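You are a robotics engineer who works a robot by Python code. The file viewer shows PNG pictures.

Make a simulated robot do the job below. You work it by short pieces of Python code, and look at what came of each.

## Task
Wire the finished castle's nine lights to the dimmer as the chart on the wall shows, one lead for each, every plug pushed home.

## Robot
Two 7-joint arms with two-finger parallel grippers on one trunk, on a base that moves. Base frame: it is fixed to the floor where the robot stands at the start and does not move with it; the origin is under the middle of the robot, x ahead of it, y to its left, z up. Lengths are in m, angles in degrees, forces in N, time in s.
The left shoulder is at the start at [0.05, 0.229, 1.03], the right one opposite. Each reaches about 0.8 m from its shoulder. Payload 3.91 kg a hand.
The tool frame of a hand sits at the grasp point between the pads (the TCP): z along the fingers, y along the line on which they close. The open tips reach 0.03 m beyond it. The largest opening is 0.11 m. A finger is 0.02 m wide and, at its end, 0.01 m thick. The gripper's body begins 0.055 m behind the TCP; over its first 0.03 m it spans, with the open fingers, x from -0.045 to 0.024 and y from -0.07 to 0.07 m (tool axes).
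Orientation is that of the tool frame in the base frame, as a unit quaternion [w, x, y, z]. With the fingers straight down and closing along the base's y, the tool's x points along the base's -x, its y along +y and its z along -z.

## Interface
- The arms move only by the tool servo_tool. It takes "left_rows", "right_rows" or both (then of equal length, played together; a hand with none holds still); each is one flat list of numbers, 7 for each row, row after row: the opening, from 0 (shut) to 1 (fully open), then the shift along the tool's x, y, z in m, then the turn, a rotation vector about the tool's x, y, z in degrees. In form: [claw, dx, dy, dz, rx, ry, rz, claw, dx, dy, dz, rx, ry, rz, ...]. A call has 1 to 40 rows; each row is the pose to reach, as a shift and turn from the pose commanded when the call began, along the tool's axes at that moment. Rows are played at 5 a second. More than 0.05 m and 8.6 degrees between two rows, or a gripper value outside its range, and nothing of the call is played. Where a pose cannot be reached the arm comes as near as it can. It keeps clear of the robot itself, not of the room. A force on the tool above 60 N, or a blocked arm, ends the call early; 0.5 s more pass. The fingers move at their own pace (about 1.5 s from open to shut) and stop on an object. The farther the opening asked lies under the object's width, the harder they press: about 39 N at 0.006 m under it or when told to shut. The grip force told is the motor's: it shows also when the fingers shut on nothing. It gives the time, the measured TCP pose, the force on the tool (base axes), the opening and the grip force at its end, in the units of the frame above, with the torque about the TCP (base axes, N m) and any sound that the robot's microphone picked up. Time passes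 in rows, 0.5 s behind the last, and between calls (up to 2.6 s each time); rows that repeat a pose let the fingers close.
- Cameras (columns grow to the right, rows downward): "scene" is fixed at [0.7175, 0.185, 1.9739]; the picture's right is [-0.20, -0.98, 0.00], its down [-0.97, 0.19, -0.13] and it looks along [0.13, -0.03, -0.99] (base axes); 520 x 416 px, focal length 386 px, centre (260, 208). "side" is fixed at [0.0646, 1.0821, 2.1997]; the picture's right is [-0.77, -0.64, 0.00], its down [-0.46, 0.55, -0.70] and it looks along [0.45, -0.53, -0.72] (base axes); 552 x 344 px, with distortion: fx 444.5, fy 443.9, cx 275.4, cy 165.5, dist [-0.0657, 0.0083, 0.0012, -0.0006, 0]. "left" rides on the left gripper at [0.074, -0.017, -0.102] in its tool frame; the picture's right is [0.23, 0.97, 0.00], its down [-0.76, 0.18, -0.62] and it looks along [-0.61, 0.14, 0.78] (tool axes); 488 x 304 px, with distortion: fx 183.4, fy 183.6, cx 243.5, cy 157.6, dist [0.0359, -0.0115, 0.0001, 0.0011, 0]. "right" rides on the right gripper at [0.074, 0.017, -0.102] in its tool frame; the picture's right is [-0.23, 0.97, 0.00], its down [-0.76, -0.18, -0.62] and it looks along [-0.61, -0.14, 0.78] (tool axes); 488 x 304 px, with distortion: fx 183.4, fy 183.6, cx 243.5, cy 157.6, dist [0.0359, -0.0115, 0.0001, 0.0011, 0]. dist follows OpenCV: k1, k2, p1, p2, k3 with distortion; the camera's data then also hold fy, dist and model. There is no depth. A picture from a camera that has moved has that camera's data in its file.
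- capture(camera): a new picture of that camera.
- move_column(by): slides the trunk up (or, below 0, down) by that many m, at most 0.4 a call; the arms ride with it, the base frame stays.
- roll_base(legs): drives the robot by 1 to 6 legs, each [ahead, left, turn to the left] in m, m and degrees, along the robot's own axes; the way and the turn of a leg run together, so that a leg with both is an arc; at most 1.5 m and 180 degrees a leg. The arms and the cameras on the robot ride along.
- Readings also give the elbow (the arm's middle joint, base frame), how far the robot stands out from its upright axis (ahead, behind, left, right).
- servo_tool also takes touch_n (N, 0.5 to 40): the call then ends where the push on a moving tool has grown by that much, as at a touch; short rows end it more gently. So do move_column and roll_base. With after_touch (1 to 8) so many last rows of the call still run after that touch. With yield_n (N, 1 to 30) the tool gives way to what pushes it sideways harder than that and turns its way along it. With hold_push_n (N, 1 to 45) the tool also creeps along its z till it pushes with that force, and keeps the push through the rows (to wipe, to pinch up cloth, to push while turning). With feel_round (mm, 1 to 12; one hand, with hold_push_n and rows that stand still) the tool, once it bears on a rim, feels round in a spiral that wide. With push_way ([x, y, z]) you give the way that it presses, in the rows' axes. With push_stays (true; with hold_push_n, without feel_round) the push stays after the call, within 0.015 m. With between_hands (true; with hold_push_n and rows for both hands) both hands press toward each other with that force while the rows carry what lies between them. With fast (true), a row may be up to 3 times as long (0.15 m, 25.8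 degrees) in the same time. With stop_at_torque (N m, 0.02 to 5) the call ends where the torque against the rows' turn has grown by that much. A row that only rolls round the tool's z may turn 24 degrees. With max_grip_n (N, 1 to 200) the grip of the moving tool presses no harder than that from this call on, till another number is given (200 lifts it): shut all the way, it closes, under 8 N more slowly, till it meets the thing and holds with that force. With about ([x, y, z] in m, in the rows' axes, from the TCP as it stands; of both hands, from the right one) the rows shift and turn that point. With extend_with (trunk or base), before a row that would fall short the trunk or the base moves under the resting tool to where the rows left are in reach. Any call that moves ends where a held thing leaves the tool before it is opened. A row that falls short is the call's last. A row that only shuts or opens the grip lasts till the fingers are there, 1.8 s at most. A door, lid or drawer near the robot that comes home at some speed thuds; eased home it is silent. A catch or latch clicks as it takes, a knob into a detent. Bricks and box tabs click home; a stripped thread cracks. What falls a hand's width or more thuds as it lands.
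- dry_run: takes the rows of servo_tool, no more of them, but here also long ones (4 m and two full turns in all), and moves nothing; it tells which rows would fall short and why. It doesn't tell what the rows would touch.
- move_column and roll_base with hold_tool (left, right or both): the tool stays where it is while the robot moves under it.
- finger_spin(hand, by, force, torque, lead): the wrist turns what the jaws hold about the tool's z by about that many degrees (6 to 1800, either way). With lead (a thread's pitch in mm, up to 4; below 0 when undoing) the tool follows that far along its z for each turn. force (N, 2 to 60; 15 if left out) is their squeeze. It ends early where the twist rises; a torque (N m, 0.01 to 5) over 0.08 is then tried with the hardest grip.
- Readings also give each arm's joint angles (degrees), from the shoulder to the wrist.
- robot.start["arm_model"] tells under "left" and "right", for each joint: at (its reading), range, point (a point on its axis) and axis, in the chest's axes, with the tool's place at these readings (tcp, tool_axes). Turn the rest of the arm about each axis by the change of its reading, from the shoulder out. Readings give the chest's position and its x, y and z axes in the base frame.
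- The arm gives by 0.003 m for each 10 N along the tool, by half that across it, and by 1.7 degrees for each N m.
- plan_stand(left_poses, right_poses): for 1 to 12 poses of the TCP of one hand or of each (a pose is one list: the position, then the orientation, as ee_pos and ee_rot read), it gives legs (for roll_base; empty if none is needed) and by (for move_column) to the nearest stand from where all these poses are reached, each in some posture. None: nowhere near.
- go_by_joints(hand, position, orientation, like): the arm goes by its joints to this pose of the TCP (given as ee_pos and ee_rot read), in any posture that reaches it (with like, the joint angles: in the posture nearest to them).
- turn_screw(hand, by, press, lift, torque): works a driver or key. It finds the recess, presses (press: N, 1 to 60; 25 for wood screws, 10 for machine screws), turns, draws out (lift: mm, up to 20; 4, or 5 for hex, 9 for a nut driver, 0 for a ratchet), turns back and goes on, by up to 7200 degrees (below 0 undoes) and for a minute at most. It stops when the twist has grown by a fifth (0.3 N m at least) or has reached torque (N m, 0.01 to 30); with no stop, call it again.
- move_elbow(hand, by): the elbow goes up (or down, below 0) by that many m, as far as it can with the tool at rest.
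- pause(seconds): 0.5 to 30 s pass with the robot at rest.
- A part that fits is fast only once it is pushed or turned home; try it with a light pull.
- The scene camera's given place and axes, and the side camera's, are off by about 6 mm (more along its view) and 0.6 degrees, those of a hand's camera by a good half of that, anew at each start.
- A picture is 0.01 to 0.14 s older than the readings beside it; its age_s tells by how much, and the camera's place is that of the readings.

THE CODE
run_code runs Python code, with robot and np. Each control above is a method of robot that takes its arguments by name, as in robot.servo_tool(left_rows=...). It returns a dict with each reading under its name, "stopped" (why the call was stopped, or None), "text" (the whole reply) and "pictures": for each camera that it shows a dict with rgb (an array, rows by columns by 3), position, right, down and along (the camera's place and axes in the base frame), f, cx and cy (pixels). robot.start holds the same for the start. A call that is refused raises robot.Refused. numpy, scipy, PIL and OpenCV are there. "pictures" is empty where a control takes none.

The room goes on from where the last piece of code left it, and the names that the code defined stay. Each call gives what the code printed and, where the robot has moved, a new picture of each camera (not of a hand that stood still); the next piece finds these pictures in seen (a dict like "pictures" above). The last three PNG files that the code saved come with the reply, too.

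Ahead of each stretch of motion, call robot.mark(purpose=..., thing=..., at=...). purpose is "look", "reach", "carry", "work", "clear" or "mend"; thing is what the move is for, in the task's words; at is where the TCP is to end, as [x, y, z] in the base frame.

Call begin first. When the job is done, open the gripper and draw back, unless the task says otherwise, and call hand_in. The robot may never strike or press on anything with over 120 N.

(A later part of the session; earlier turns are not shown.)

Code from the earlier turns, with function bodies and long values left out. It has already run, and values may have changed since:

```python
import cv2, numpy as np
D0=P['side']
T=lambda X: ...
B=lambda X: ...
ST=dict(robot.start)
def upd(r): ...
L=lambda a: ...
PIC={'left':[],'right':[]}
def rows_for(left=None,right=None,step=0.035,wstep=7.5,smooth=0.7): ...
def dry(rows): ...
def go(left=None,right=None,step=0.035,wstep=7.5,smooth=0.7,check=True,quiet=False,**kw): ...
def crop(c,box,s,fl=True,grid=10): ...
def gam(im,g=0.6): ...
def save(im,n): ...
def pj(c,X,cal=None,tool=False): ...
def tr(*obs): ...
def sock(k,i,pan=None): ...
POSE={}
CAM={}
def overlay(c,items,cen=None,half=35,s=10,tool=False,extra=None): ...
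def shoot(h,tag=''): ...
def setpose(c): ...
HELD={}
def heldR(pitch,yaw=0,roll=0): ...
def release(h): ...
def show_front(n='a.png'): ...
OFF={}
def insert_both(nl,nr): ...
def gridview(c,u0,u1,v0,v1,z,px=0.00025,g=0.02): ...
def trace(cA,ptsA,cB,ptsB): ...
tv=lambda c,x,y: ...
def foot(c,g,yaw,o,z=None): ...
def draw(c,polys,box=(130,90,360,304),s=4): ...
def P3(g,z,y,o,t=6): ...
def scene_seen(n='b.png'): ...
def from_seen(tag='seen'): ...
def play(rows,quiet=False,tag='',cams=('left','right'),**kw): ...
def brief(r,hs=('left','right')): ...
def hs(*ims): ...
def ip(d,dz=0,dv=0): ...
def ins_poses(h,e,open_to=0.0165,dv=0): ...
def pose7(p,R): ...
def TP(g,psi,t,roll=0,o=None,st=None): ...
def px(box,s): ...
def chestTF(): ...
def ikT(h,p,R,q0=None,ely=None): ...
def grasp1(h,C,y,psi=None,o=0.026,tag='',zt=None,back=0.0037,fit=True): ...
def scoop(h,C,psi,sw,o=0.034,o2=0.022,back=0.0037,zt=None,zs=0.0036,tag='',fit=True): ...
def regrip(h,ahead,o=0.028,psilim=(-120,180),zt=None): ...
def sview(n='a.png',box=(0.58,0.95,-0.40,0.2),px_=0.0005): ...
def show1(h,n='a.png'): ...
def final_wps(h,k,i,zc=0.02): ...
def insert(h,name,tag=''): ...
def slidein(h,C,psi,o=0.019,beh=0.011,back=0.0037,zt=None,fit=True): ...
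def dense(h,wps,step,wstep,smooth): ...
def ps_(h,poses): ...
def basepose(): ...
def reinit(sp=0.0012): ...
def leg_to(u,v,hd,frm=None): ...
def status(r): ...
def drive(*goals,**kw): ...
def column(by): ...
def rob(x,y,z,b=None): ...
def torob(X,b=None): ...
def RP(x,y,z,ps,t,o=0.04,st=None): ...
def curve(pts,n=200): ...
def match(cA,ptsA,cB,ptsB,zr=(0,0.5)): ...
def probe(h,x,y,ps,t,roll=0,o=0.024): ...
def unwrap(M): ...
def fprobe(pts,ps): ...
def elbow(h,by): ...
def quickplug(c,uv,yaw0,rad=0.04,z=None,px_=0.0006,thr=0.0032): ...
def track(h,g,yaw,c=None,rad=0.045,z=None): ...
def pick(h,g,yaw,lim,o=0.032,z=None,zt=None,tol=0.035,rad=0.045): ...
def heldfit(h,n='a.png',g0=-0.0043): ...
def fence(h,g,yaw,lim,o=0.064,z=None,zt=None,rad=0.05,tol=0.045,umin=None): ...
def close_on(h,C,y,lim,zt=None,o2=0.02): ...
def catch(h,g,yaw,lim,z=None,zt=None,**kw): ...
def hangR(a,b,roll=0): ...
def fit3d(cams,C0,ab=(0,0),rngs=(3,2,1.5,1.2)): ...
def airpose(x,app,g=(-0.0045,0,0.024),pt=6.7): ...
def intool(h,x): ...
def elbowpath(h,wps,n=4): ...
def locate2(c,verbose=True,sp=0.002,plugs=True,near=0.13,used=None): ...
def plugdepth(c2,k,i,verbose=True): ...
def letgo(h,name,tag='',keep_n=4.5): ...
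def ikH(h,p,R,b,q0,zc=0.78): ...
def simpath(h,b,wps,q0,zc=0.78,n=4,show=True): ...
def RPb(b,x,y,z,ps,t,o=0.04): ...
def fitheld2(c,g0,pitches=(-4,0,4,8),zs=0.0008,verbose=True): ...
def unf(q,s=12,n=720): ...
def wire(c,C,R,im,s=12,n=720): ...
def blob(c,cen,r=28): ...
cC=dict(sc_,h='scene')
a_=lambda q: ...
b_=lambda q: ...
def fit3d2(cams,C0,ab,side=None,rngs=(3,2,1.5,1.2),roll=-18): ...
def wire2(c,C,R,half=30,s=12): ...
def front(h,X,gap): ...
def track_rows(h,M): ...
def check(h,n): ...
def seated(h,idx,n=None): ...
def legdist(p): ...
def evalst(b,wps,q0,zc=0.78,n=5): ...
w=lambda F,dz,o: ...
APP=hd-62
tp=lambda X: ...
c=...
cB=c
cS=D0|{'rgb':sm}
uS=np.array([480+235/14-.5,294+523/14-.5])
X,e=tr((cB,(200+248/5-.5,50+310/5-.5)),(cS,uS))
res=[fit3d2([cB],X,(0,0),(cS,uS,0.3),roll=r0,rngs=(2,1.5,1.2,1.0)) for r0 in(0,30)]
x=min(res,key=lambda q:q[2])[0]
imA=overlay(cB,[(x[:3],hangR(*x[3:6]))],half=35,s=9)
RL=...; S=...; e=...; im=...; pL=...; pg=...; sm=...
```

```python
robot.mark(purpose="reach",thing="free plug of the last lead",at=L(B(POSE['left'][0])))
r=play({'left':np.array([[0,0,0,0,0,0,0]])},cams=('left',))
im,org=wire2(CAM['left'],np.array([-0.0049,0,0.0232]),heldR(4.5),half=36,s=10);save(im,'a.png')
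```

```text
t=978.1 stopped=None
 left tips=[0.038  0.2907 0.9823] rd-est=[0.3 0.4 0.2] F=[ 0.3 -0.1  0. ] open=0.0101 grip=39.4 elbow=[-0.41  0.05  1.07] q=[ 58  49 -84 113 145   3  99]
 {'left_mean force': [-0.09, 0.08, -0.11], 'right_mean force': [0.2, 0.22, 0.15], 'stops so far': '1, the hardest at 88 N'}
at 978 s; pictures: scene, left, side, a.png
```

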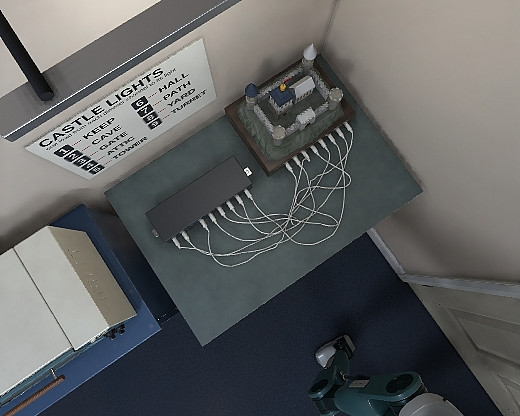

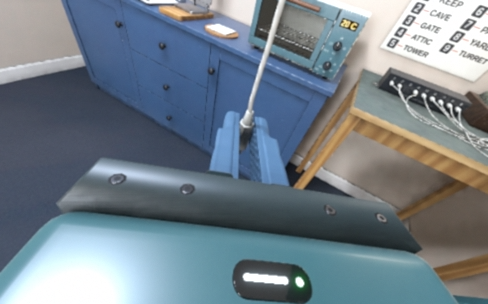

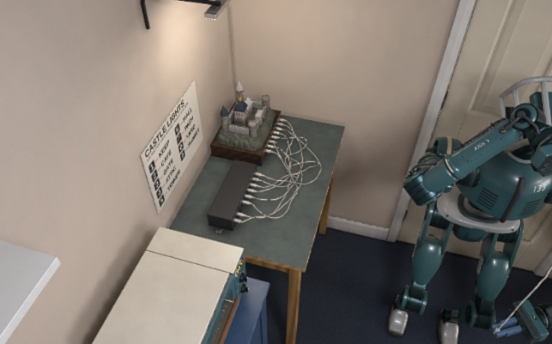

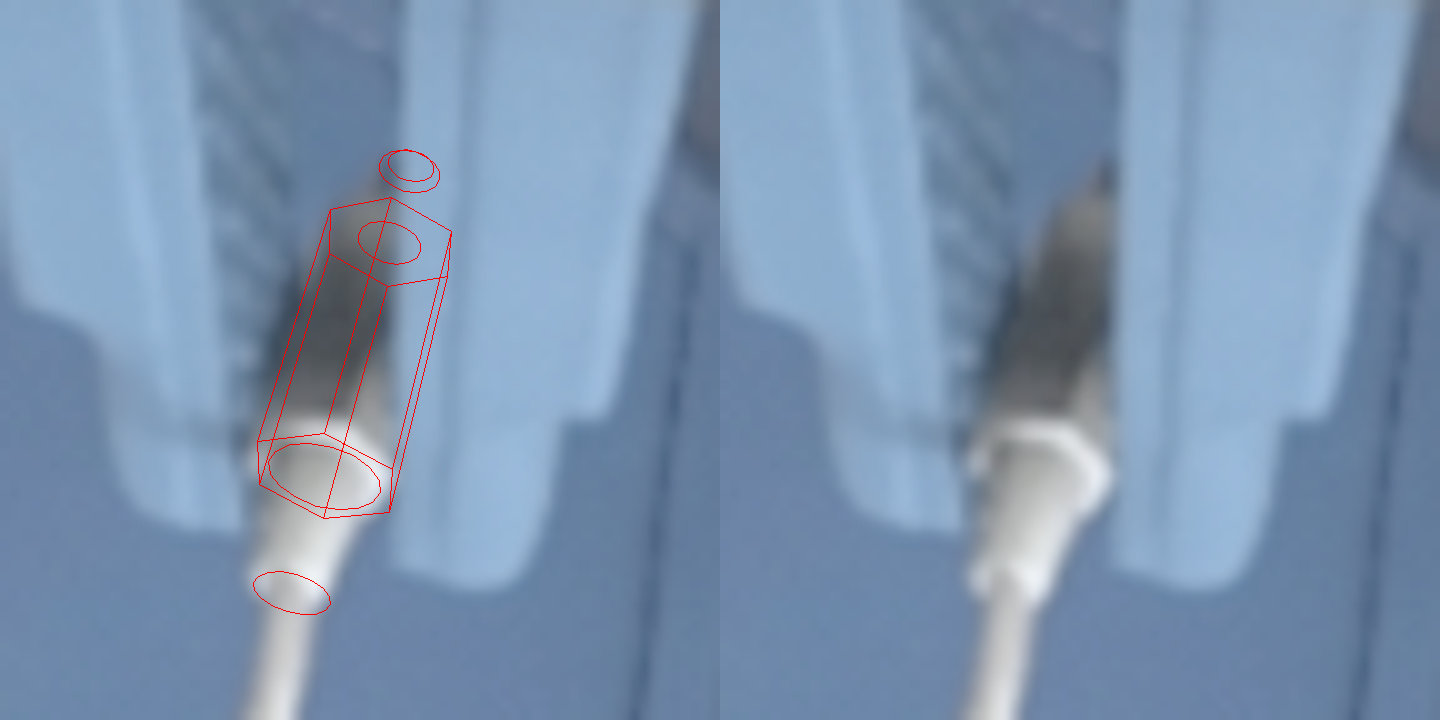

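```python
HELD['left']=(np.array([-0.0056,0,0.0232]),5.0)
TGT={'left':('d',2),'right':('c',0)}
robot.mark(purpose="carry",thing="lead for channel 3 - GATE",at=L(B([0.80,-0.11,0.98])))
r=drive((0.318,-0.108,0))
hd=basepose()[2]
wl=[TP([0.81,-0.085,0.965],100,-50,0,0),TP([0.83,-0.05,0.935],60,-10,0,0),TP([0.85,-0.03,0.90],12,5,0,0,0.025)]+final_wps('left','d',2)
wr=[TP([0.83,-0.16,1.36],22,70,0,0),TP([0.845,-0.23,1.13],8,45,0,0),TP([0.85,-0.295,0.96],2,18,0,0),TP([0.857,-0.32,0.90],0,7,0,0,0.025)]+final_wps('right','c',0)
elbowpath('right',wr);print();elbowpath('left',wl)
rows=rows_for(wl,wr);print(len(rows['left']))
PL_,PR_=track_rows('left',rows['left']),track_rows('right',rows['right']);print(np.round(np.linalg.norm(PL_-PR_,axis=1),2))
print(dry(rows))
for n_,s1,s2 in [('oven top front right',(243,247),(131,305))]:print(n_,tr((D0,s1),(cC,s2)))
```

```text
t 982.4 stopped None base [ 0.316 -0.105  0.812  1.181] out [0.496, 0.295, 0.512, 0.366] heard None [-0.402, 0.101]
   left [ 0.798 -0.101  0.984] elbow [0.55 0.35 1.07] q [ 58  49 -84 113 145   3  99] F [ 0.3 -0.   0.1] 0.0101
   right [ 0.775 -0.097  1.555] elbow [ 0.63 -0.4   1.33] q [117  15 -39  88  59 -83  36] F [ 0.9  0.8 -0.4] 0.0107
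[108  22 -42 101  57 -89  43] 0.0 [ 0.65 -0.43  1.28] r 0.47
[ 98  28 -47 110  54 -92  48] 0.0 [ 0.65 -0.46  1.24] r 0.49
[ 89  34 -51 117  54 -96  54] 0.0 [ 0.64 -0.49  1.19] r 0.50
[ 79  38 -57 118  53 -97  58] 0.0 [ 0.62 -0.51  1.15] r 0.51
[ 73  41 -59 113  57 -96  56] 0.0 [ 0.61 -0.52  1.12] r 0.51
[ 67  42 -62 102  61 -94  51] 0.0 [ 0.6  -0.52  1.09] r 0.50
[ 65  41 -62  96  63 -94  47] 0.0 [ 0.6  -0.52  1.09] r 0.50
[ 64  39 -63  89  65 -94  43] 0.0 [ 0.6  -0.51  1.08] r 0.49
[ 63  38 -64  85  64 -92  42] 0.0 [ 0.6  -0.51  1.07] r 0.49
[ 63  37 -64  82  63 -90  40] 0.0 [ 0.61 -0.5   1.07] r 0.49
[ 63  36 -65  80  63 -89  39] 0.0 [ 0.61 -0.5   1.07] r 0.49
[ 63  35 -65  77  63 -88  38] 0.0 [ 0.61 -0.49  1.07] r 0.48
[ 63  35 -65  76  63 -88  38] 0.0 [ 0.61 -0.49  1.07] r 0.48
[ 63  34 -65  76  63 -88  37] 0.0 [ 0.61 -0.49  1.07] r 0.48

[  91   45 -113  108  150   -7  109] 0.0 [0.59 0.33 1.18] r 0.51
[ 105   36 -125   99  149  -23  117] 0.0 [0.62 0.29 1.24] r 0.50
[ 110   23 -128   86  143  -44  111] 0.0 [0.64 0.24 1.27] r 0.47
[ 112   11 -132   75  135  -60  102] 0.0 [0.65 0.17 1.28] r 0.43
[ 110    9 -132   76  126  -59   84] 0.0 [0.66 0.16 1.27] r 0.43
[ 109    8 -133   78  116  -56   67] 0.0 [0.66 0.16 1.27] r 0.43
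[ 106    8 -132   75  115  -56   59] 0.0 [0.66 0.16 1.25] r 0.43
[ 102    8 -132   70  114  -55   51] 0.0 [0.67 0.16 1.23] r 0.44
[ 101    7 -132   68  114  -55   49] 0.0 [0.67 0.15 1.22] r 0.44
[  99    6 -132   65  115  -56   48] 0.0 [0.67 0.15 1.22] r 0.44
[  99    6 -132   64  115  -56   47] 0.0 [0.67 0.15 1.22] r 0.44
[  99    6 -132   63  115  -56   47] 0.0 [0.67 0.15 1.21] r 0.44
25
[0.57 0.54 0.52 0.49 0.46 0.43 0.41 0.38 0.36 0.33 0.31 0.29 0.28 0.26 0.26 0.26 0.26 0.26 0.27 0.28 0.29 0.29 0.3  0.3  0.3 ]
every row is in reach
oven top front right (array([0.8237, 0.2006, 0.9594]), [0.0007, 0.0007])
at 984 s; pictures: scene, right, left, side
```

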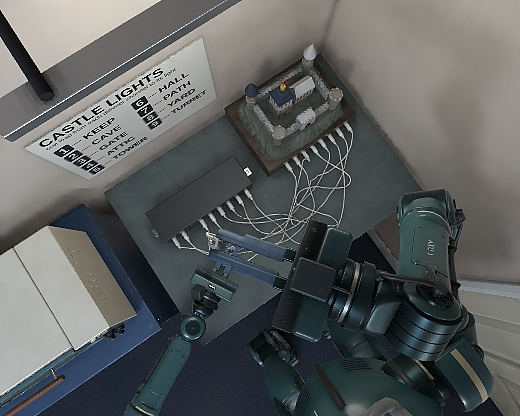

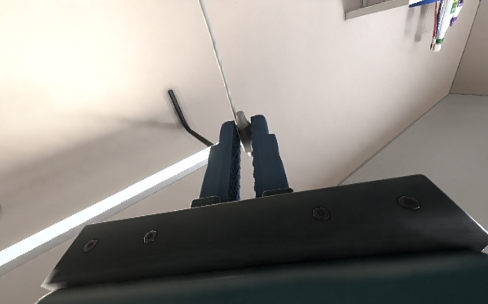

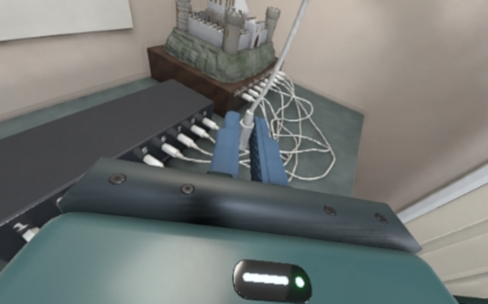

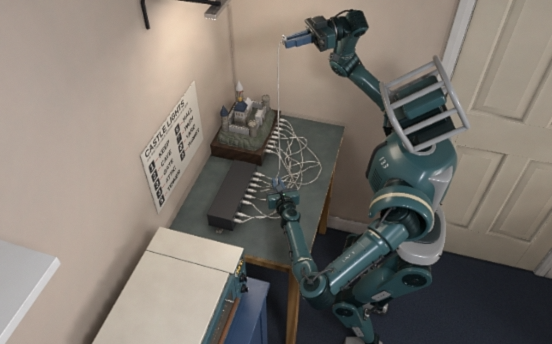

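```python
robot.mark(purpose="carry",thing="lead for channel 3 - GATE",at=L(B(wr[-1][0])))
r=play(rows)
check('left','a.png');check('right','b.png')
```

```text
t=989.0 stopped=None
 left tips=[ 0.8897 -0.0267  0.8513] rd-est=[-0.1  0.1 -0.7] F=[-0.9  0.2 -0.2] open=0.0101 grip=38.7 elbow=[0.67 0.16 1.2 ] q=[  94    9 -123   62  106  -61   48]
 right tips=[ 0.8884 -0.3247  0.8567] rd-est=[-0.2 -0.1 -0.1] F=[-0.2 -0.  -0.8] open=0.0106 grip=38.7 elbow=[ 0.61 -0.49  1.07] q=[ 62  34 -64  76  61 -88  36]
 {'stops so far': '1, the hardest at 88 N'}
left sockets [] res [] plugs [] dp [0. 0. 0.] dr [0. 0. 0.] gap 0.3 blur 0.0 sd [2. 2. 2.]
left sockets [] res [] plugs [('d1', 41), ('d2', 6), ('d4', 75), ('d5', 87), ('d6', 79), ('d7', 104)] dp [ 1.6  0.4 -0.1] dr [-0.21  0.01 -0.18] gap 0.35 blur 0.04 sd [0.5 0.1 0.2]
 pin-socket mm [-6.   0.1 -1.7] [-4.4  0.3 -1.9] dir [ 1.    -0.013 -0.005]
right sockets [] res [] plugs [] dp [0. 0. 0.] dr [0. 0. 0.] gap 0.3 blur 0.0 sd [2. 2. 2.]
right sockets [] res [] plugs [('d9', 108), ('c2', 13), ('c3', 74), ('c4', 69), ('c5', 70)] dp [ 1.6 -0.2 -1.4] dr [0.03 0.08 0.22] gap 0.35 blur -0.08 sd [0.4 0.2 0.1]
 pin-socket mm [-6.5 -0.3  0.5] [-4.9 -0.4 -0.9] dir [ 1.     0.002 -0.003]
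at 989 s; pictures: scene, right, left, side, a.png, b.png
```

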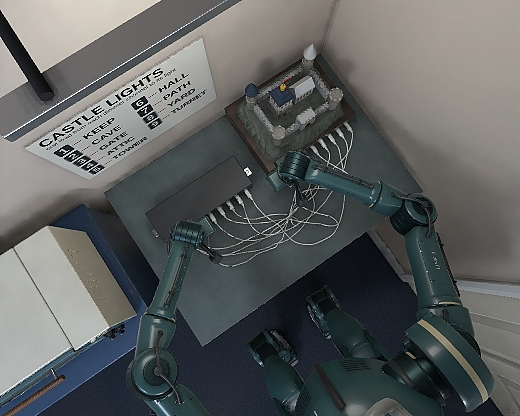

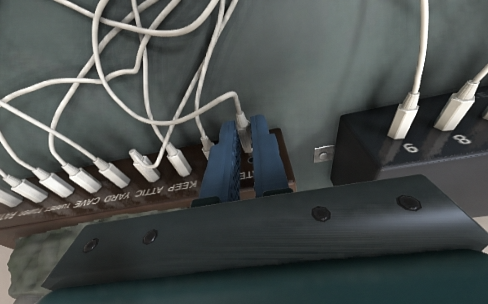

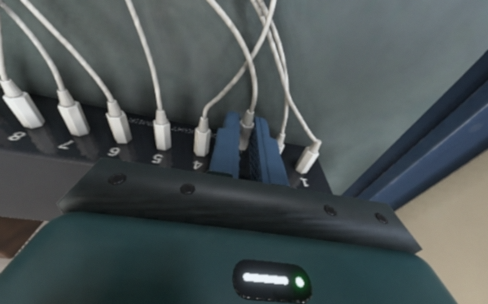

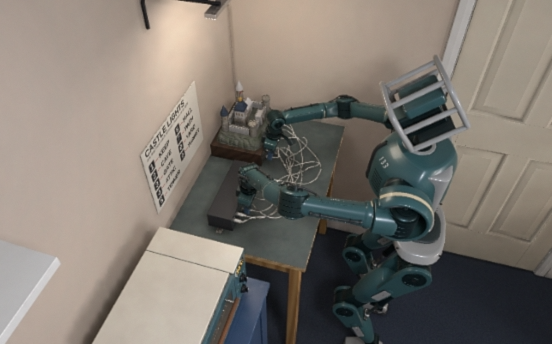

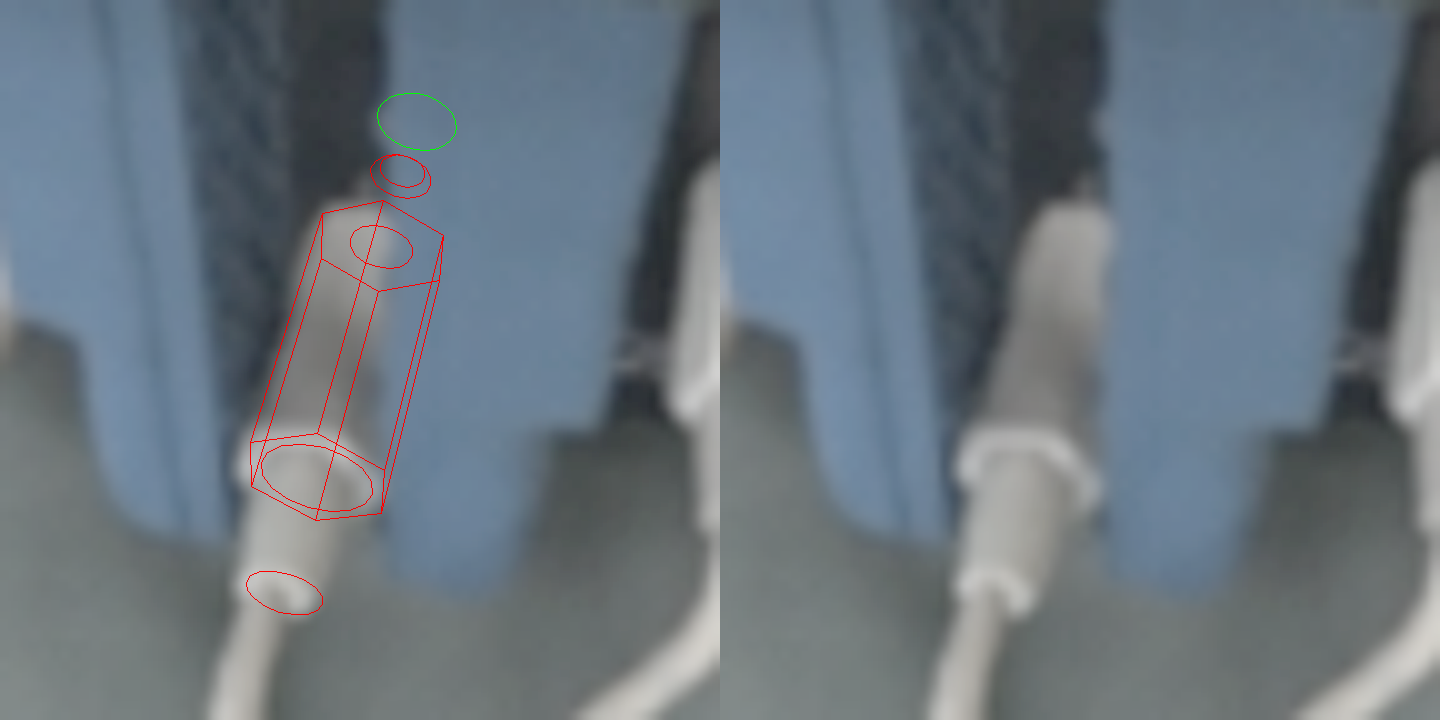

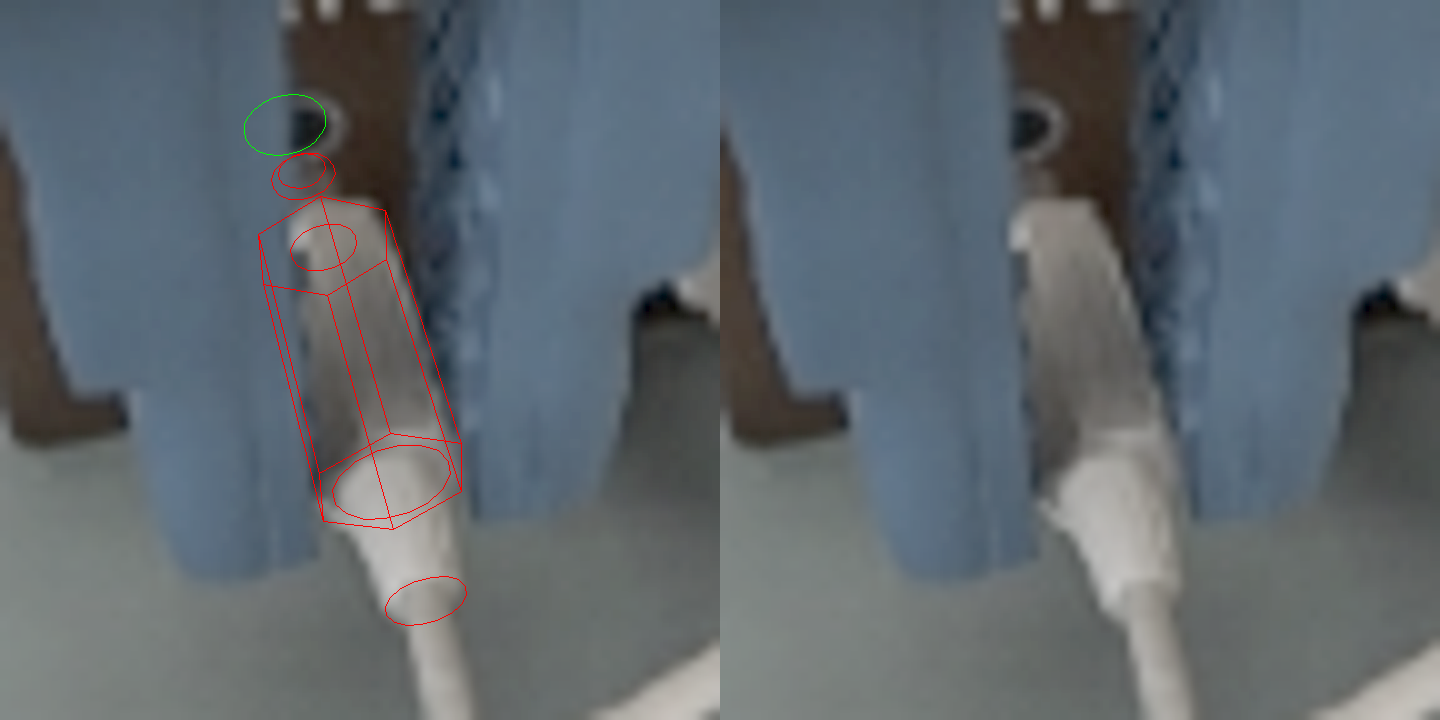

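```python
OFF['left']=np.array([-0.0048,0.0002,-0.0015]);OFF['right']=np.array([-0.0051,0.0005,-0.0005])
def seated(h,idx,n=None):
    c=shoot(h);setpose(c);p,R,m=locate2(c,plugs=True,verbose=False);c2=dict(c,p=p,R=R);k=TGT[h][0];its=[plugdepth(c2,k,i) for i in idx]
    if n:save(gam(overlay(c2,[b[3] for b in its if b],cen=pj(c2,sock(*TGT[h]))[0],half=80,s=6)),n)
ok,r=insert('left','dimmer channel 3');print(ok)
if ok and -T(ST['left_ft_force'])[0]>7:
    letgo('left','dimmer channel 3',keep_n=6);seated('left',(0,2,3,4,5),'a.png')
    ok,r=insert('right','castle socket GATE');print(ok)
    if ok and -T(ST['right_ft_force'])[0]>7:letgo('right','castle socket GATE',keep_n=6);seated('right',(0,2,3,4),'b.png')
```

```text
t=990.8 stopped=None
 left tips=[ 0.9099 -0.027   0.8532] rd-est=[-5.4 -0.  -0.1] F=[-12.7  -1.2   0.3] open=0.0101 grip=39.0 elbow=[0.67 0.15 1.19] q=[  93    6 -123   55  110  -63   43]
 {'heard': 'snap', 'stops so far': '1, the hardest at 88 N'}
  depth/offset mm [ 8.9 -0.3 -0.1] n 0
True
t=991.8 stopped=None
 left tips=[ 0.908  -0.0266  0.8533] rd-est=[ 1.   0.7 -0.1] F=[-0.3 -0.7 -0.2] open=0.0186 grip=0.1 elbow=[0.67 0.15 1.19] q=[  94    6 -124   56  109  -62   44]
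 {'stops so far': '1, the hardest at 88 N'}
d 1 gap mm 0.5 roll -30 yaw 2.4 pitch 0.4 blur 0.04 score 58/72
d 3 gap mm 0.1 roll -6 yaw -0.3 pitch -0.4 blur -0.19 score 64/82
d 4 gap mm 0.7 roll -8 yaw -0.2 pitch 0.8 blur 0.08 score 51/68
d 5 gap mm 0.1 roll -6 yaw -0.3 pitch -0.5 blur -0.15 score 80/100
d 6 gap mm 0.2 roll 37 yaw 0.4 pitch 0.9 blur -0.10 score 95/115
t=993.8 stopped=None
 right tips=[ 0.909  -0.3253  0.8574] rd-est=[-6.1  0.2 -1.3] F=[-18.   -0.2   2.5] open=0.0106 grip=38.4 elbow=[ 0.62 -0.48  1.07] q=[ 65  31 -65  69  63 -88  33]
 {'heard': 'snap', 'stops so far': '1, the hardest at 88 N'}
  depth/offset mm [ 6.6 -0.9  1.3] n 0
True
t=994.7 stopped=None
 right tips=[ 0.905  -0.3257  0.8569] rd-est=[ 0.9 -0.5 -1. ] F=[ 0.1 -0.4  0. ] open=0.0172 grip=0.2 elbow=[ 0.62 -0.48  1.07] q=[ 64  32 -65  70  62 -88  35]
 {'stops so far': '1, the hardest at 88 N'}
c 1 gap mm 0.0 roll 8 yaw 1.0 pitch -0.2 blur -0.25 score 55/77
c 3 gap mm 0.5 roll -25 yaw -1.5 pitch 0.4 blur -0.20 score 71/86
c 4 gap mm 0.4 roll 10 yaw -2.0 pitch 0.5 blur -0.07 score 77/92
c 5 gap mm -0.1 roll -9 yaw 1.3 pitch 2.1 blur -0.41 score 78/96
at 995 s; pictures: scene, right, left, side, a.png, b.png
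```

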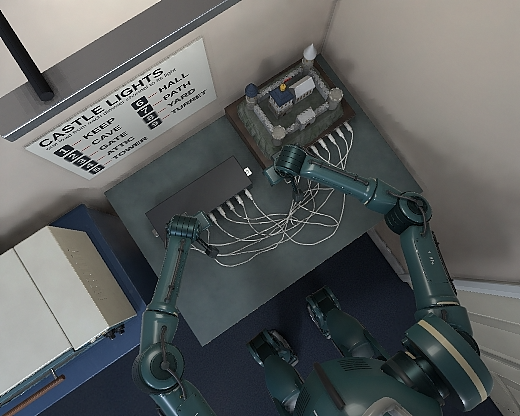

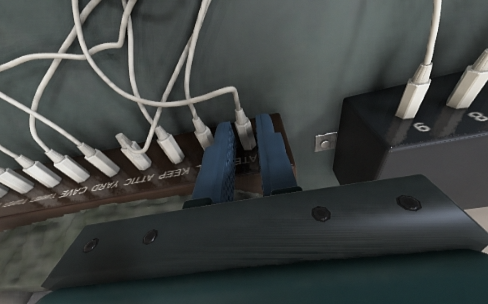

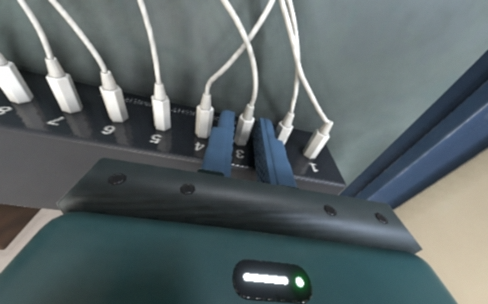

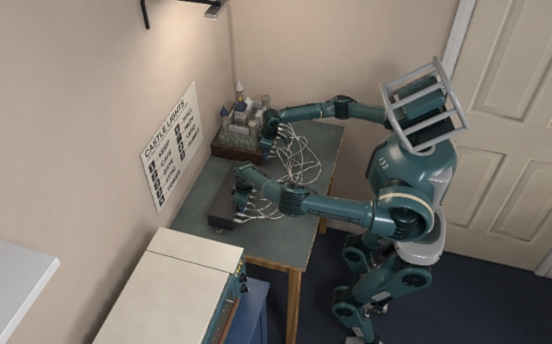

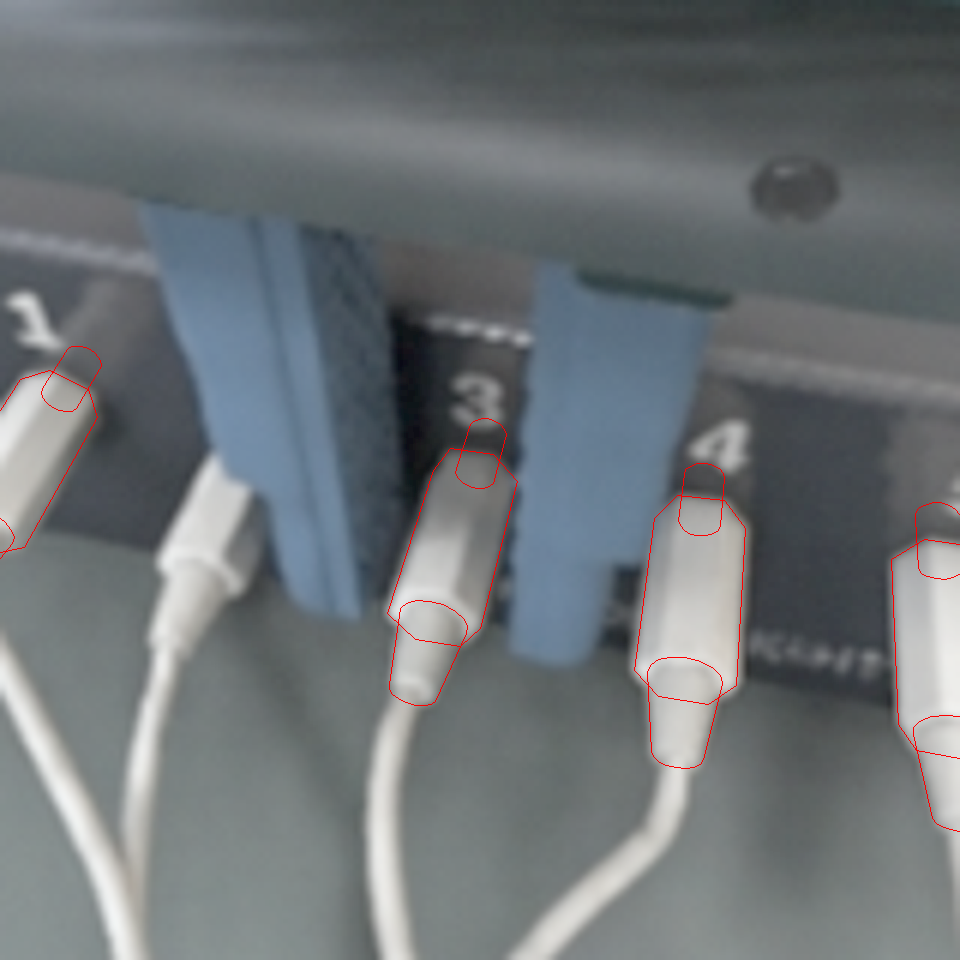

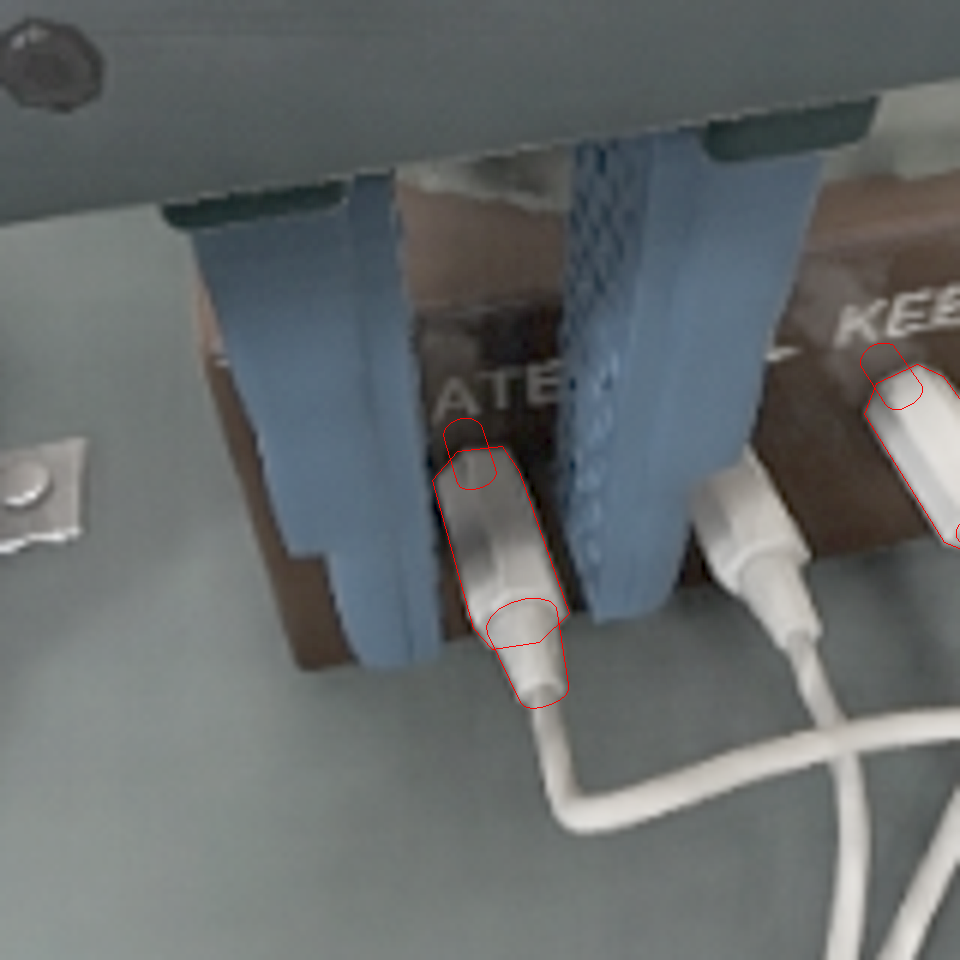

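```python
pl,Rl=POSE['left'];pr,Rr=POSE['right']
wl=[(pl+[-0.003,0,0.024],Rl,None,0.014),(pl+[-0.03,-0.012,0.07],Rl,0.03),TP([0.85,-0.07,0.965],0,20,0,0.05)]
wr=[(pr+[-0.004,0,0.024],Rr,None,0.014),(pr+[-0.03,-0.02,0.07],Rr,0.03),TP([0.85,-0.40,0.965],0,20,0,0.05)]
elbowpath('right',wr[-1:])
robot.mark(purpose="clear",thing="plugs in channel 3 and GATE",at=L(B(wr[-1][0])))
r=go(left=wl,right=wr)
for h,k,n in(('left','d','a.png'),('right','c','b.png')):
    cs_=[shoot(h) for _ in range(3)];c=cs_[-1];setpose(c);c['rgb']=np.mean([q['rgb'].astype(float) for q in cs_],0).astype(np.uint8)
    p,R,m=locate2(c,near=0.2);c2=dict(c,p=p,R=R);its=[plugdepth(c2,k,i) for i in range(9)]
    uv=pj(c2,np.array([sock(k,i) for i in(0,8)]));x0,x1=int(max(uv[:,0].min()-30,0)),int(min(uv[:,0].max()+30,488));y0,y1=int(max(uv[:,1].min()-50,0)),int(uv[:,1].max()+25)
    save(gam(crop(c,(x0,y0,x1,y1),6,False)[::-1,::-1]),n)
```

```text
[ 64  45 -61  89  63 -89  39] 0.0 [ 0.58 -0.54  1.09] r 0.51
[ 63  57 -57 103  65 -88  40] 0.0 [ 0.54 -0.58  1.11] r 0.53
t=996.7 stopped=None
 left tips=[ 0.8501 -0.0701  0.9646] rd-est=[ 0.2 -0.1 -0.9] F=[ 0.3 -0.6 -0.1] open=0.0499 grip=0.0 elbow=[0.65 0.17 1.3 ] q=[ 116   10 -125   91   96  -56   76]
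 right tips=[ 0.8501 -0.3997  0.9645] rd-est=[ 0.1  0.4 -0.9] F=[-0.7 -0.   0.2] open=0.0502 grip=0.2 elbow=[ 0.54 -0.58  1.11] q=[ 63  57 -57 104  65 -87  41]
 {'stops so far': '1, the hardest at 88 N'}
left sockets [] res [] plugs [('d1', 46), ('d2', 46), ('d3', 46), ('d4', 45), ('d5', 46), ('d6', 49), ('d7', 52), ('d8', 56), ('d9', 61)] dp [-0.   0.4  0.7] dr [ 0.1  -0.02 -0.07] gap 0.3 blur 0.06 sd [0.6 0.4 0.3]
d 1 gap mm -0.0 roll 41 yaw 0.1 pitch 0.2 blur -0.11 score 37/48
d 2 gap mm 0.5 roll -47 yaw 1.1 pitch 0.0 blur 0.03 score 41/47
d 3 gap mm 0.1 roll 17 yaw -1.0 pitch -0.1 blur -0.06 score 41/46
d 4 gap mm 0.7 roll -1 yaw 0.3 pitch 0.3 blur 0.12 score 42/47
d 5 gap mm 0.6 roll 3 yaw 0.2 pitch 0.8 blur 0.14 score 38/45
d 6 gap mm 0.2 roll 45 yaw 0.0 pitch 0.4 blur 0.16 score 43/48
d 7 gap mm 0.4 roll 2 yaw -0.9 pitch 0.2 blur 0.04 score 44/52
d 8 gap mm 0.1 roll -17 yaw 0.9 pitch 0.0 blur -0.09 score 50/58
d 9 gap mm 0.1 roll 16 yaw -0.5 pitch 0.3 blur -0.08 score 52/60
right sockets [] res [] plugs [('d9', 75), ('c1', 53), ('c2', 51), ('c3', 44), ('c4', 39), ('c5', 46), ('c6', 49), ('c7', 45), ('c8', 53), ('c9', 52)] dp [ 0.1  1.7 -0.7] dr [-0.26  0.03 -0.06] gap 0.3 blur -0.11 sd [0.6 0.3 0.2]
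c 1 gap mm 0.6 roll -51 yaw 1.3 pitch 0.7 blur 0.04 score 39/52
c 2 gap mm 0.6 roll -2 yaw 0.3 pitch 0.4 blur -0.02 score 42/51
c 3 gap mm 0.7 roll -20 yaw -0.4 pitch -0.0 blur -0.09 score 35/46
c 4 gap mm 0.2 roll 12 yaw -1.7 pitch 0.2 blur -0.17 score 38/46
c 5 gap mm 0.2 roll 33 yaw 0.2 pitch 1.5 blur -0.05 score 38/47
c 6 gap mm 0.4 roll -8 yaw -0.9 pitch -0.1 blur -0.06 score 42/49
c 7 gap mm 0.6 roll 9 yaw -1.6 pitch -0.2 blur -0.11 score 41/49
c 8 gap mm 0.1 roll 4 yaw -0.3 pitch -0.2 blur -0.15 score 49/54
c 9 gap mm -0.2 roll 0 yaw 0.1 pitch 0.6 blur -0.23 score 44/54
at 997 s; pictures: scene, right, left, side, a.png, b.png
```

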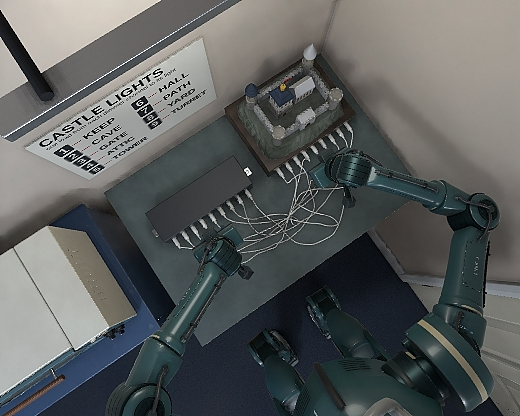

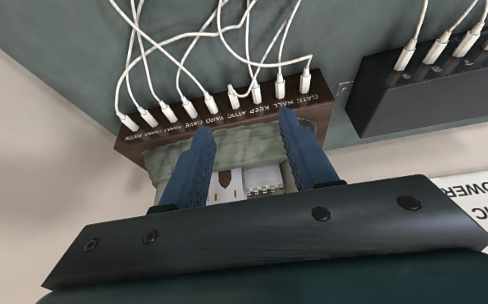

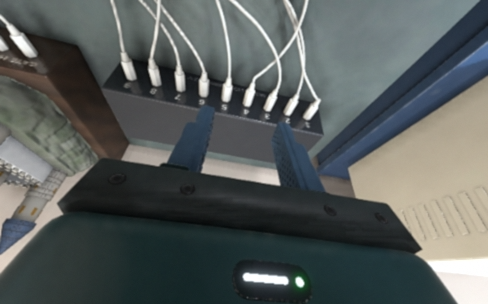

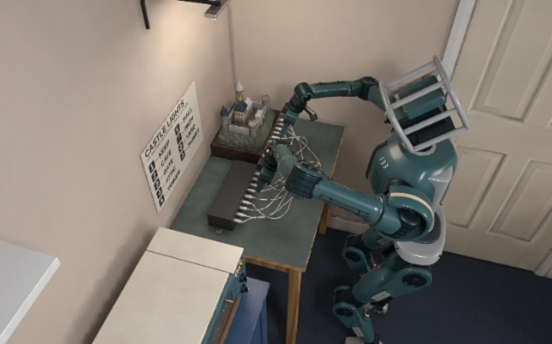

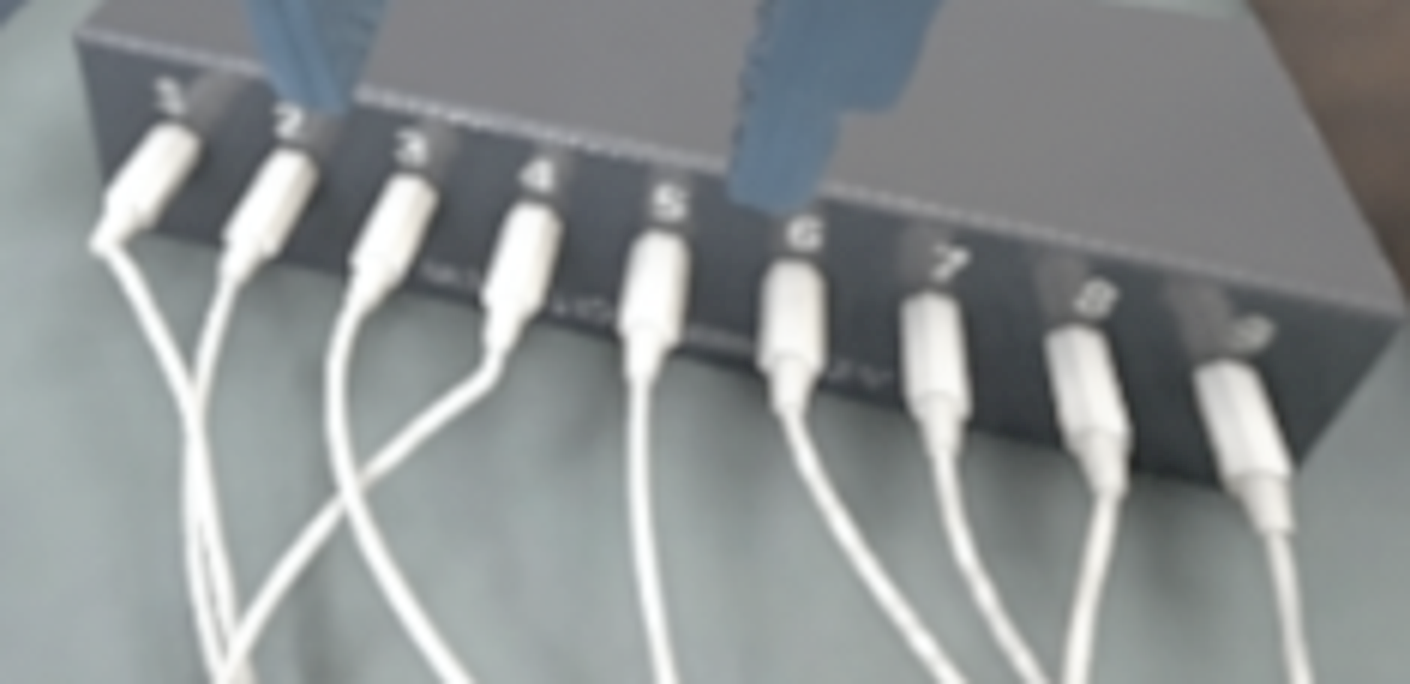

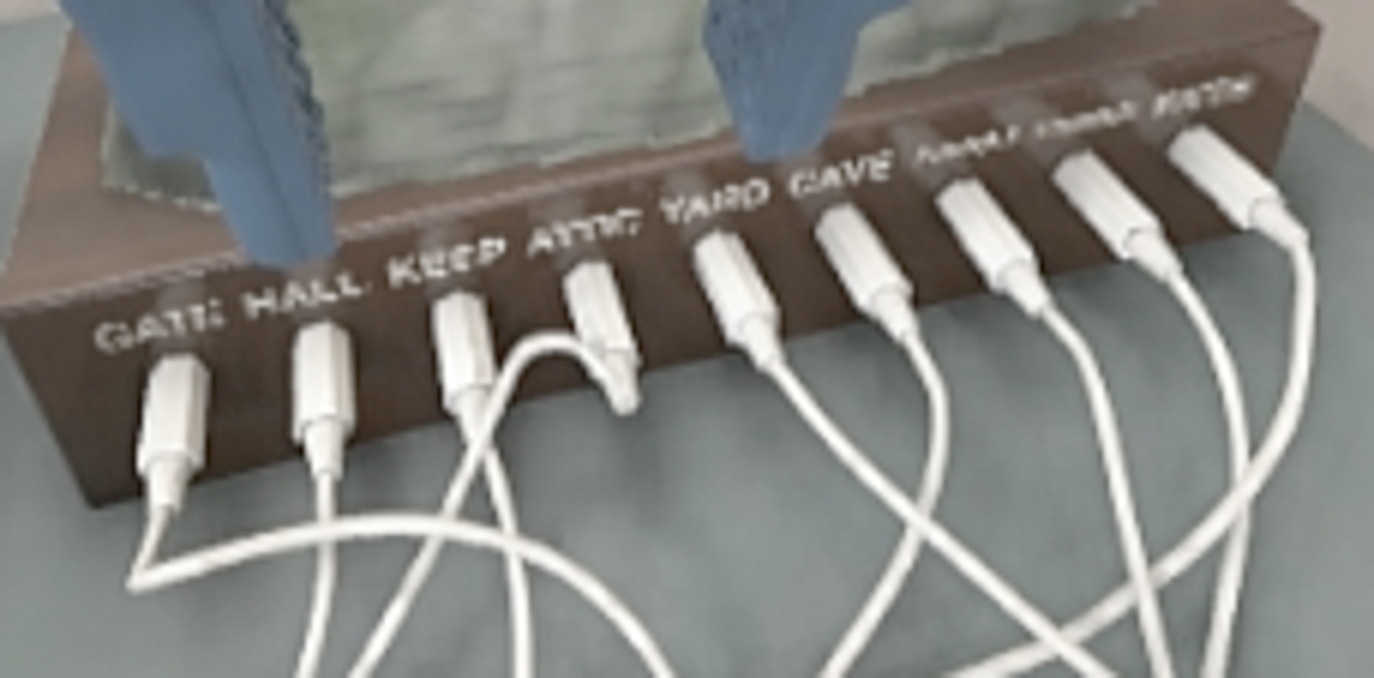

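```python
wl=[TP([0.765,-0.03,1.02],0,8,0,0.09)];wr=[TP([0.765,-0.27,1.02],10,8,0,0.09)]
elbowpath('right',wr);elbowpath('left',wl)
robot.mark(purpose="clear",thing="finished wiring",at=L(B(wr[-1][0])))
r=go(left=wl,right=wr,step=0.03)
for h,n,box in(('left','a.png',(0.68,0.94,-0.36,0.08)),('right','b.png',(0.68,0.94,-0.62,-0.12))):
    cs_=[shoot(h) for _ in range(3)];c=cs_[-1];setpose(c);c['rgb']=np.mean([q['rgb'].astype(float) for q in cs_],0).astype(np.uint8)
    save(cv2.resize(c['rgb'][:190,70:430][::-1,::-1],None,fx=4.2,fy=4.2,interpolation=cv2.INTER_CUBIC),n)
S=np.mean([robot.capture(camera='side')['pictures']['side']['rgb'].astype(float) for _ in range(3)],0).astype(np.uint8)
S2=np.mean([robot.capture(camera='scene')['pictures']['scene']['rgb'].astype(float) for _ in range(3)],0).astype(np.uint8)
save(cv2.resize(S2[30:190,15:235],None,fx=5,fy=5,interpolation=cv2.INTER_CUBIC),'c.png')
```

```text
[  68   50  -57  110   70 -100   47] 0.0 [ 0.57 -0.56  1.11] r 0.52
[  72   41  -58  113   78 -109   55] 0.0 [ 0.61 -0.52  1.12] r 0.51
[ 120   16 -123   99  103  -60   74] 0.0 [0.63 0.2  1.32] r 0.44
[ 124   22 -121  105  110  -66   71] 0.0 [0.61 0.23 1.34] r 0.44
t=998.6 stopped=None
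 left tips=[ 0.7649 -0.0302  1.0197] rd-est=[-0.1 -0.4 -0.7] F=[ 0.8 -0.7 -0.5] open=0.0896 grip=0.1 elbow=[0.61 0.23 1.33] q=[ 124   22 -120  104  110  -66   71]
 right tips=[ 0.7656 -0.2703  1.0205] rd-est=[ 1.7 -0.9  1.4] F=[ 0.2 -0.4 -1.1] open=0.0901 grip=0.2 elbow=[ 0.61 -0.53  1.15] q=[  80   44  -67  112   83 -103   56]
 {'stops so far': '1, the hardest at 88 N'}
at 999 s; pictures: scene, right, left, side, a.png, b.png, c.png
```

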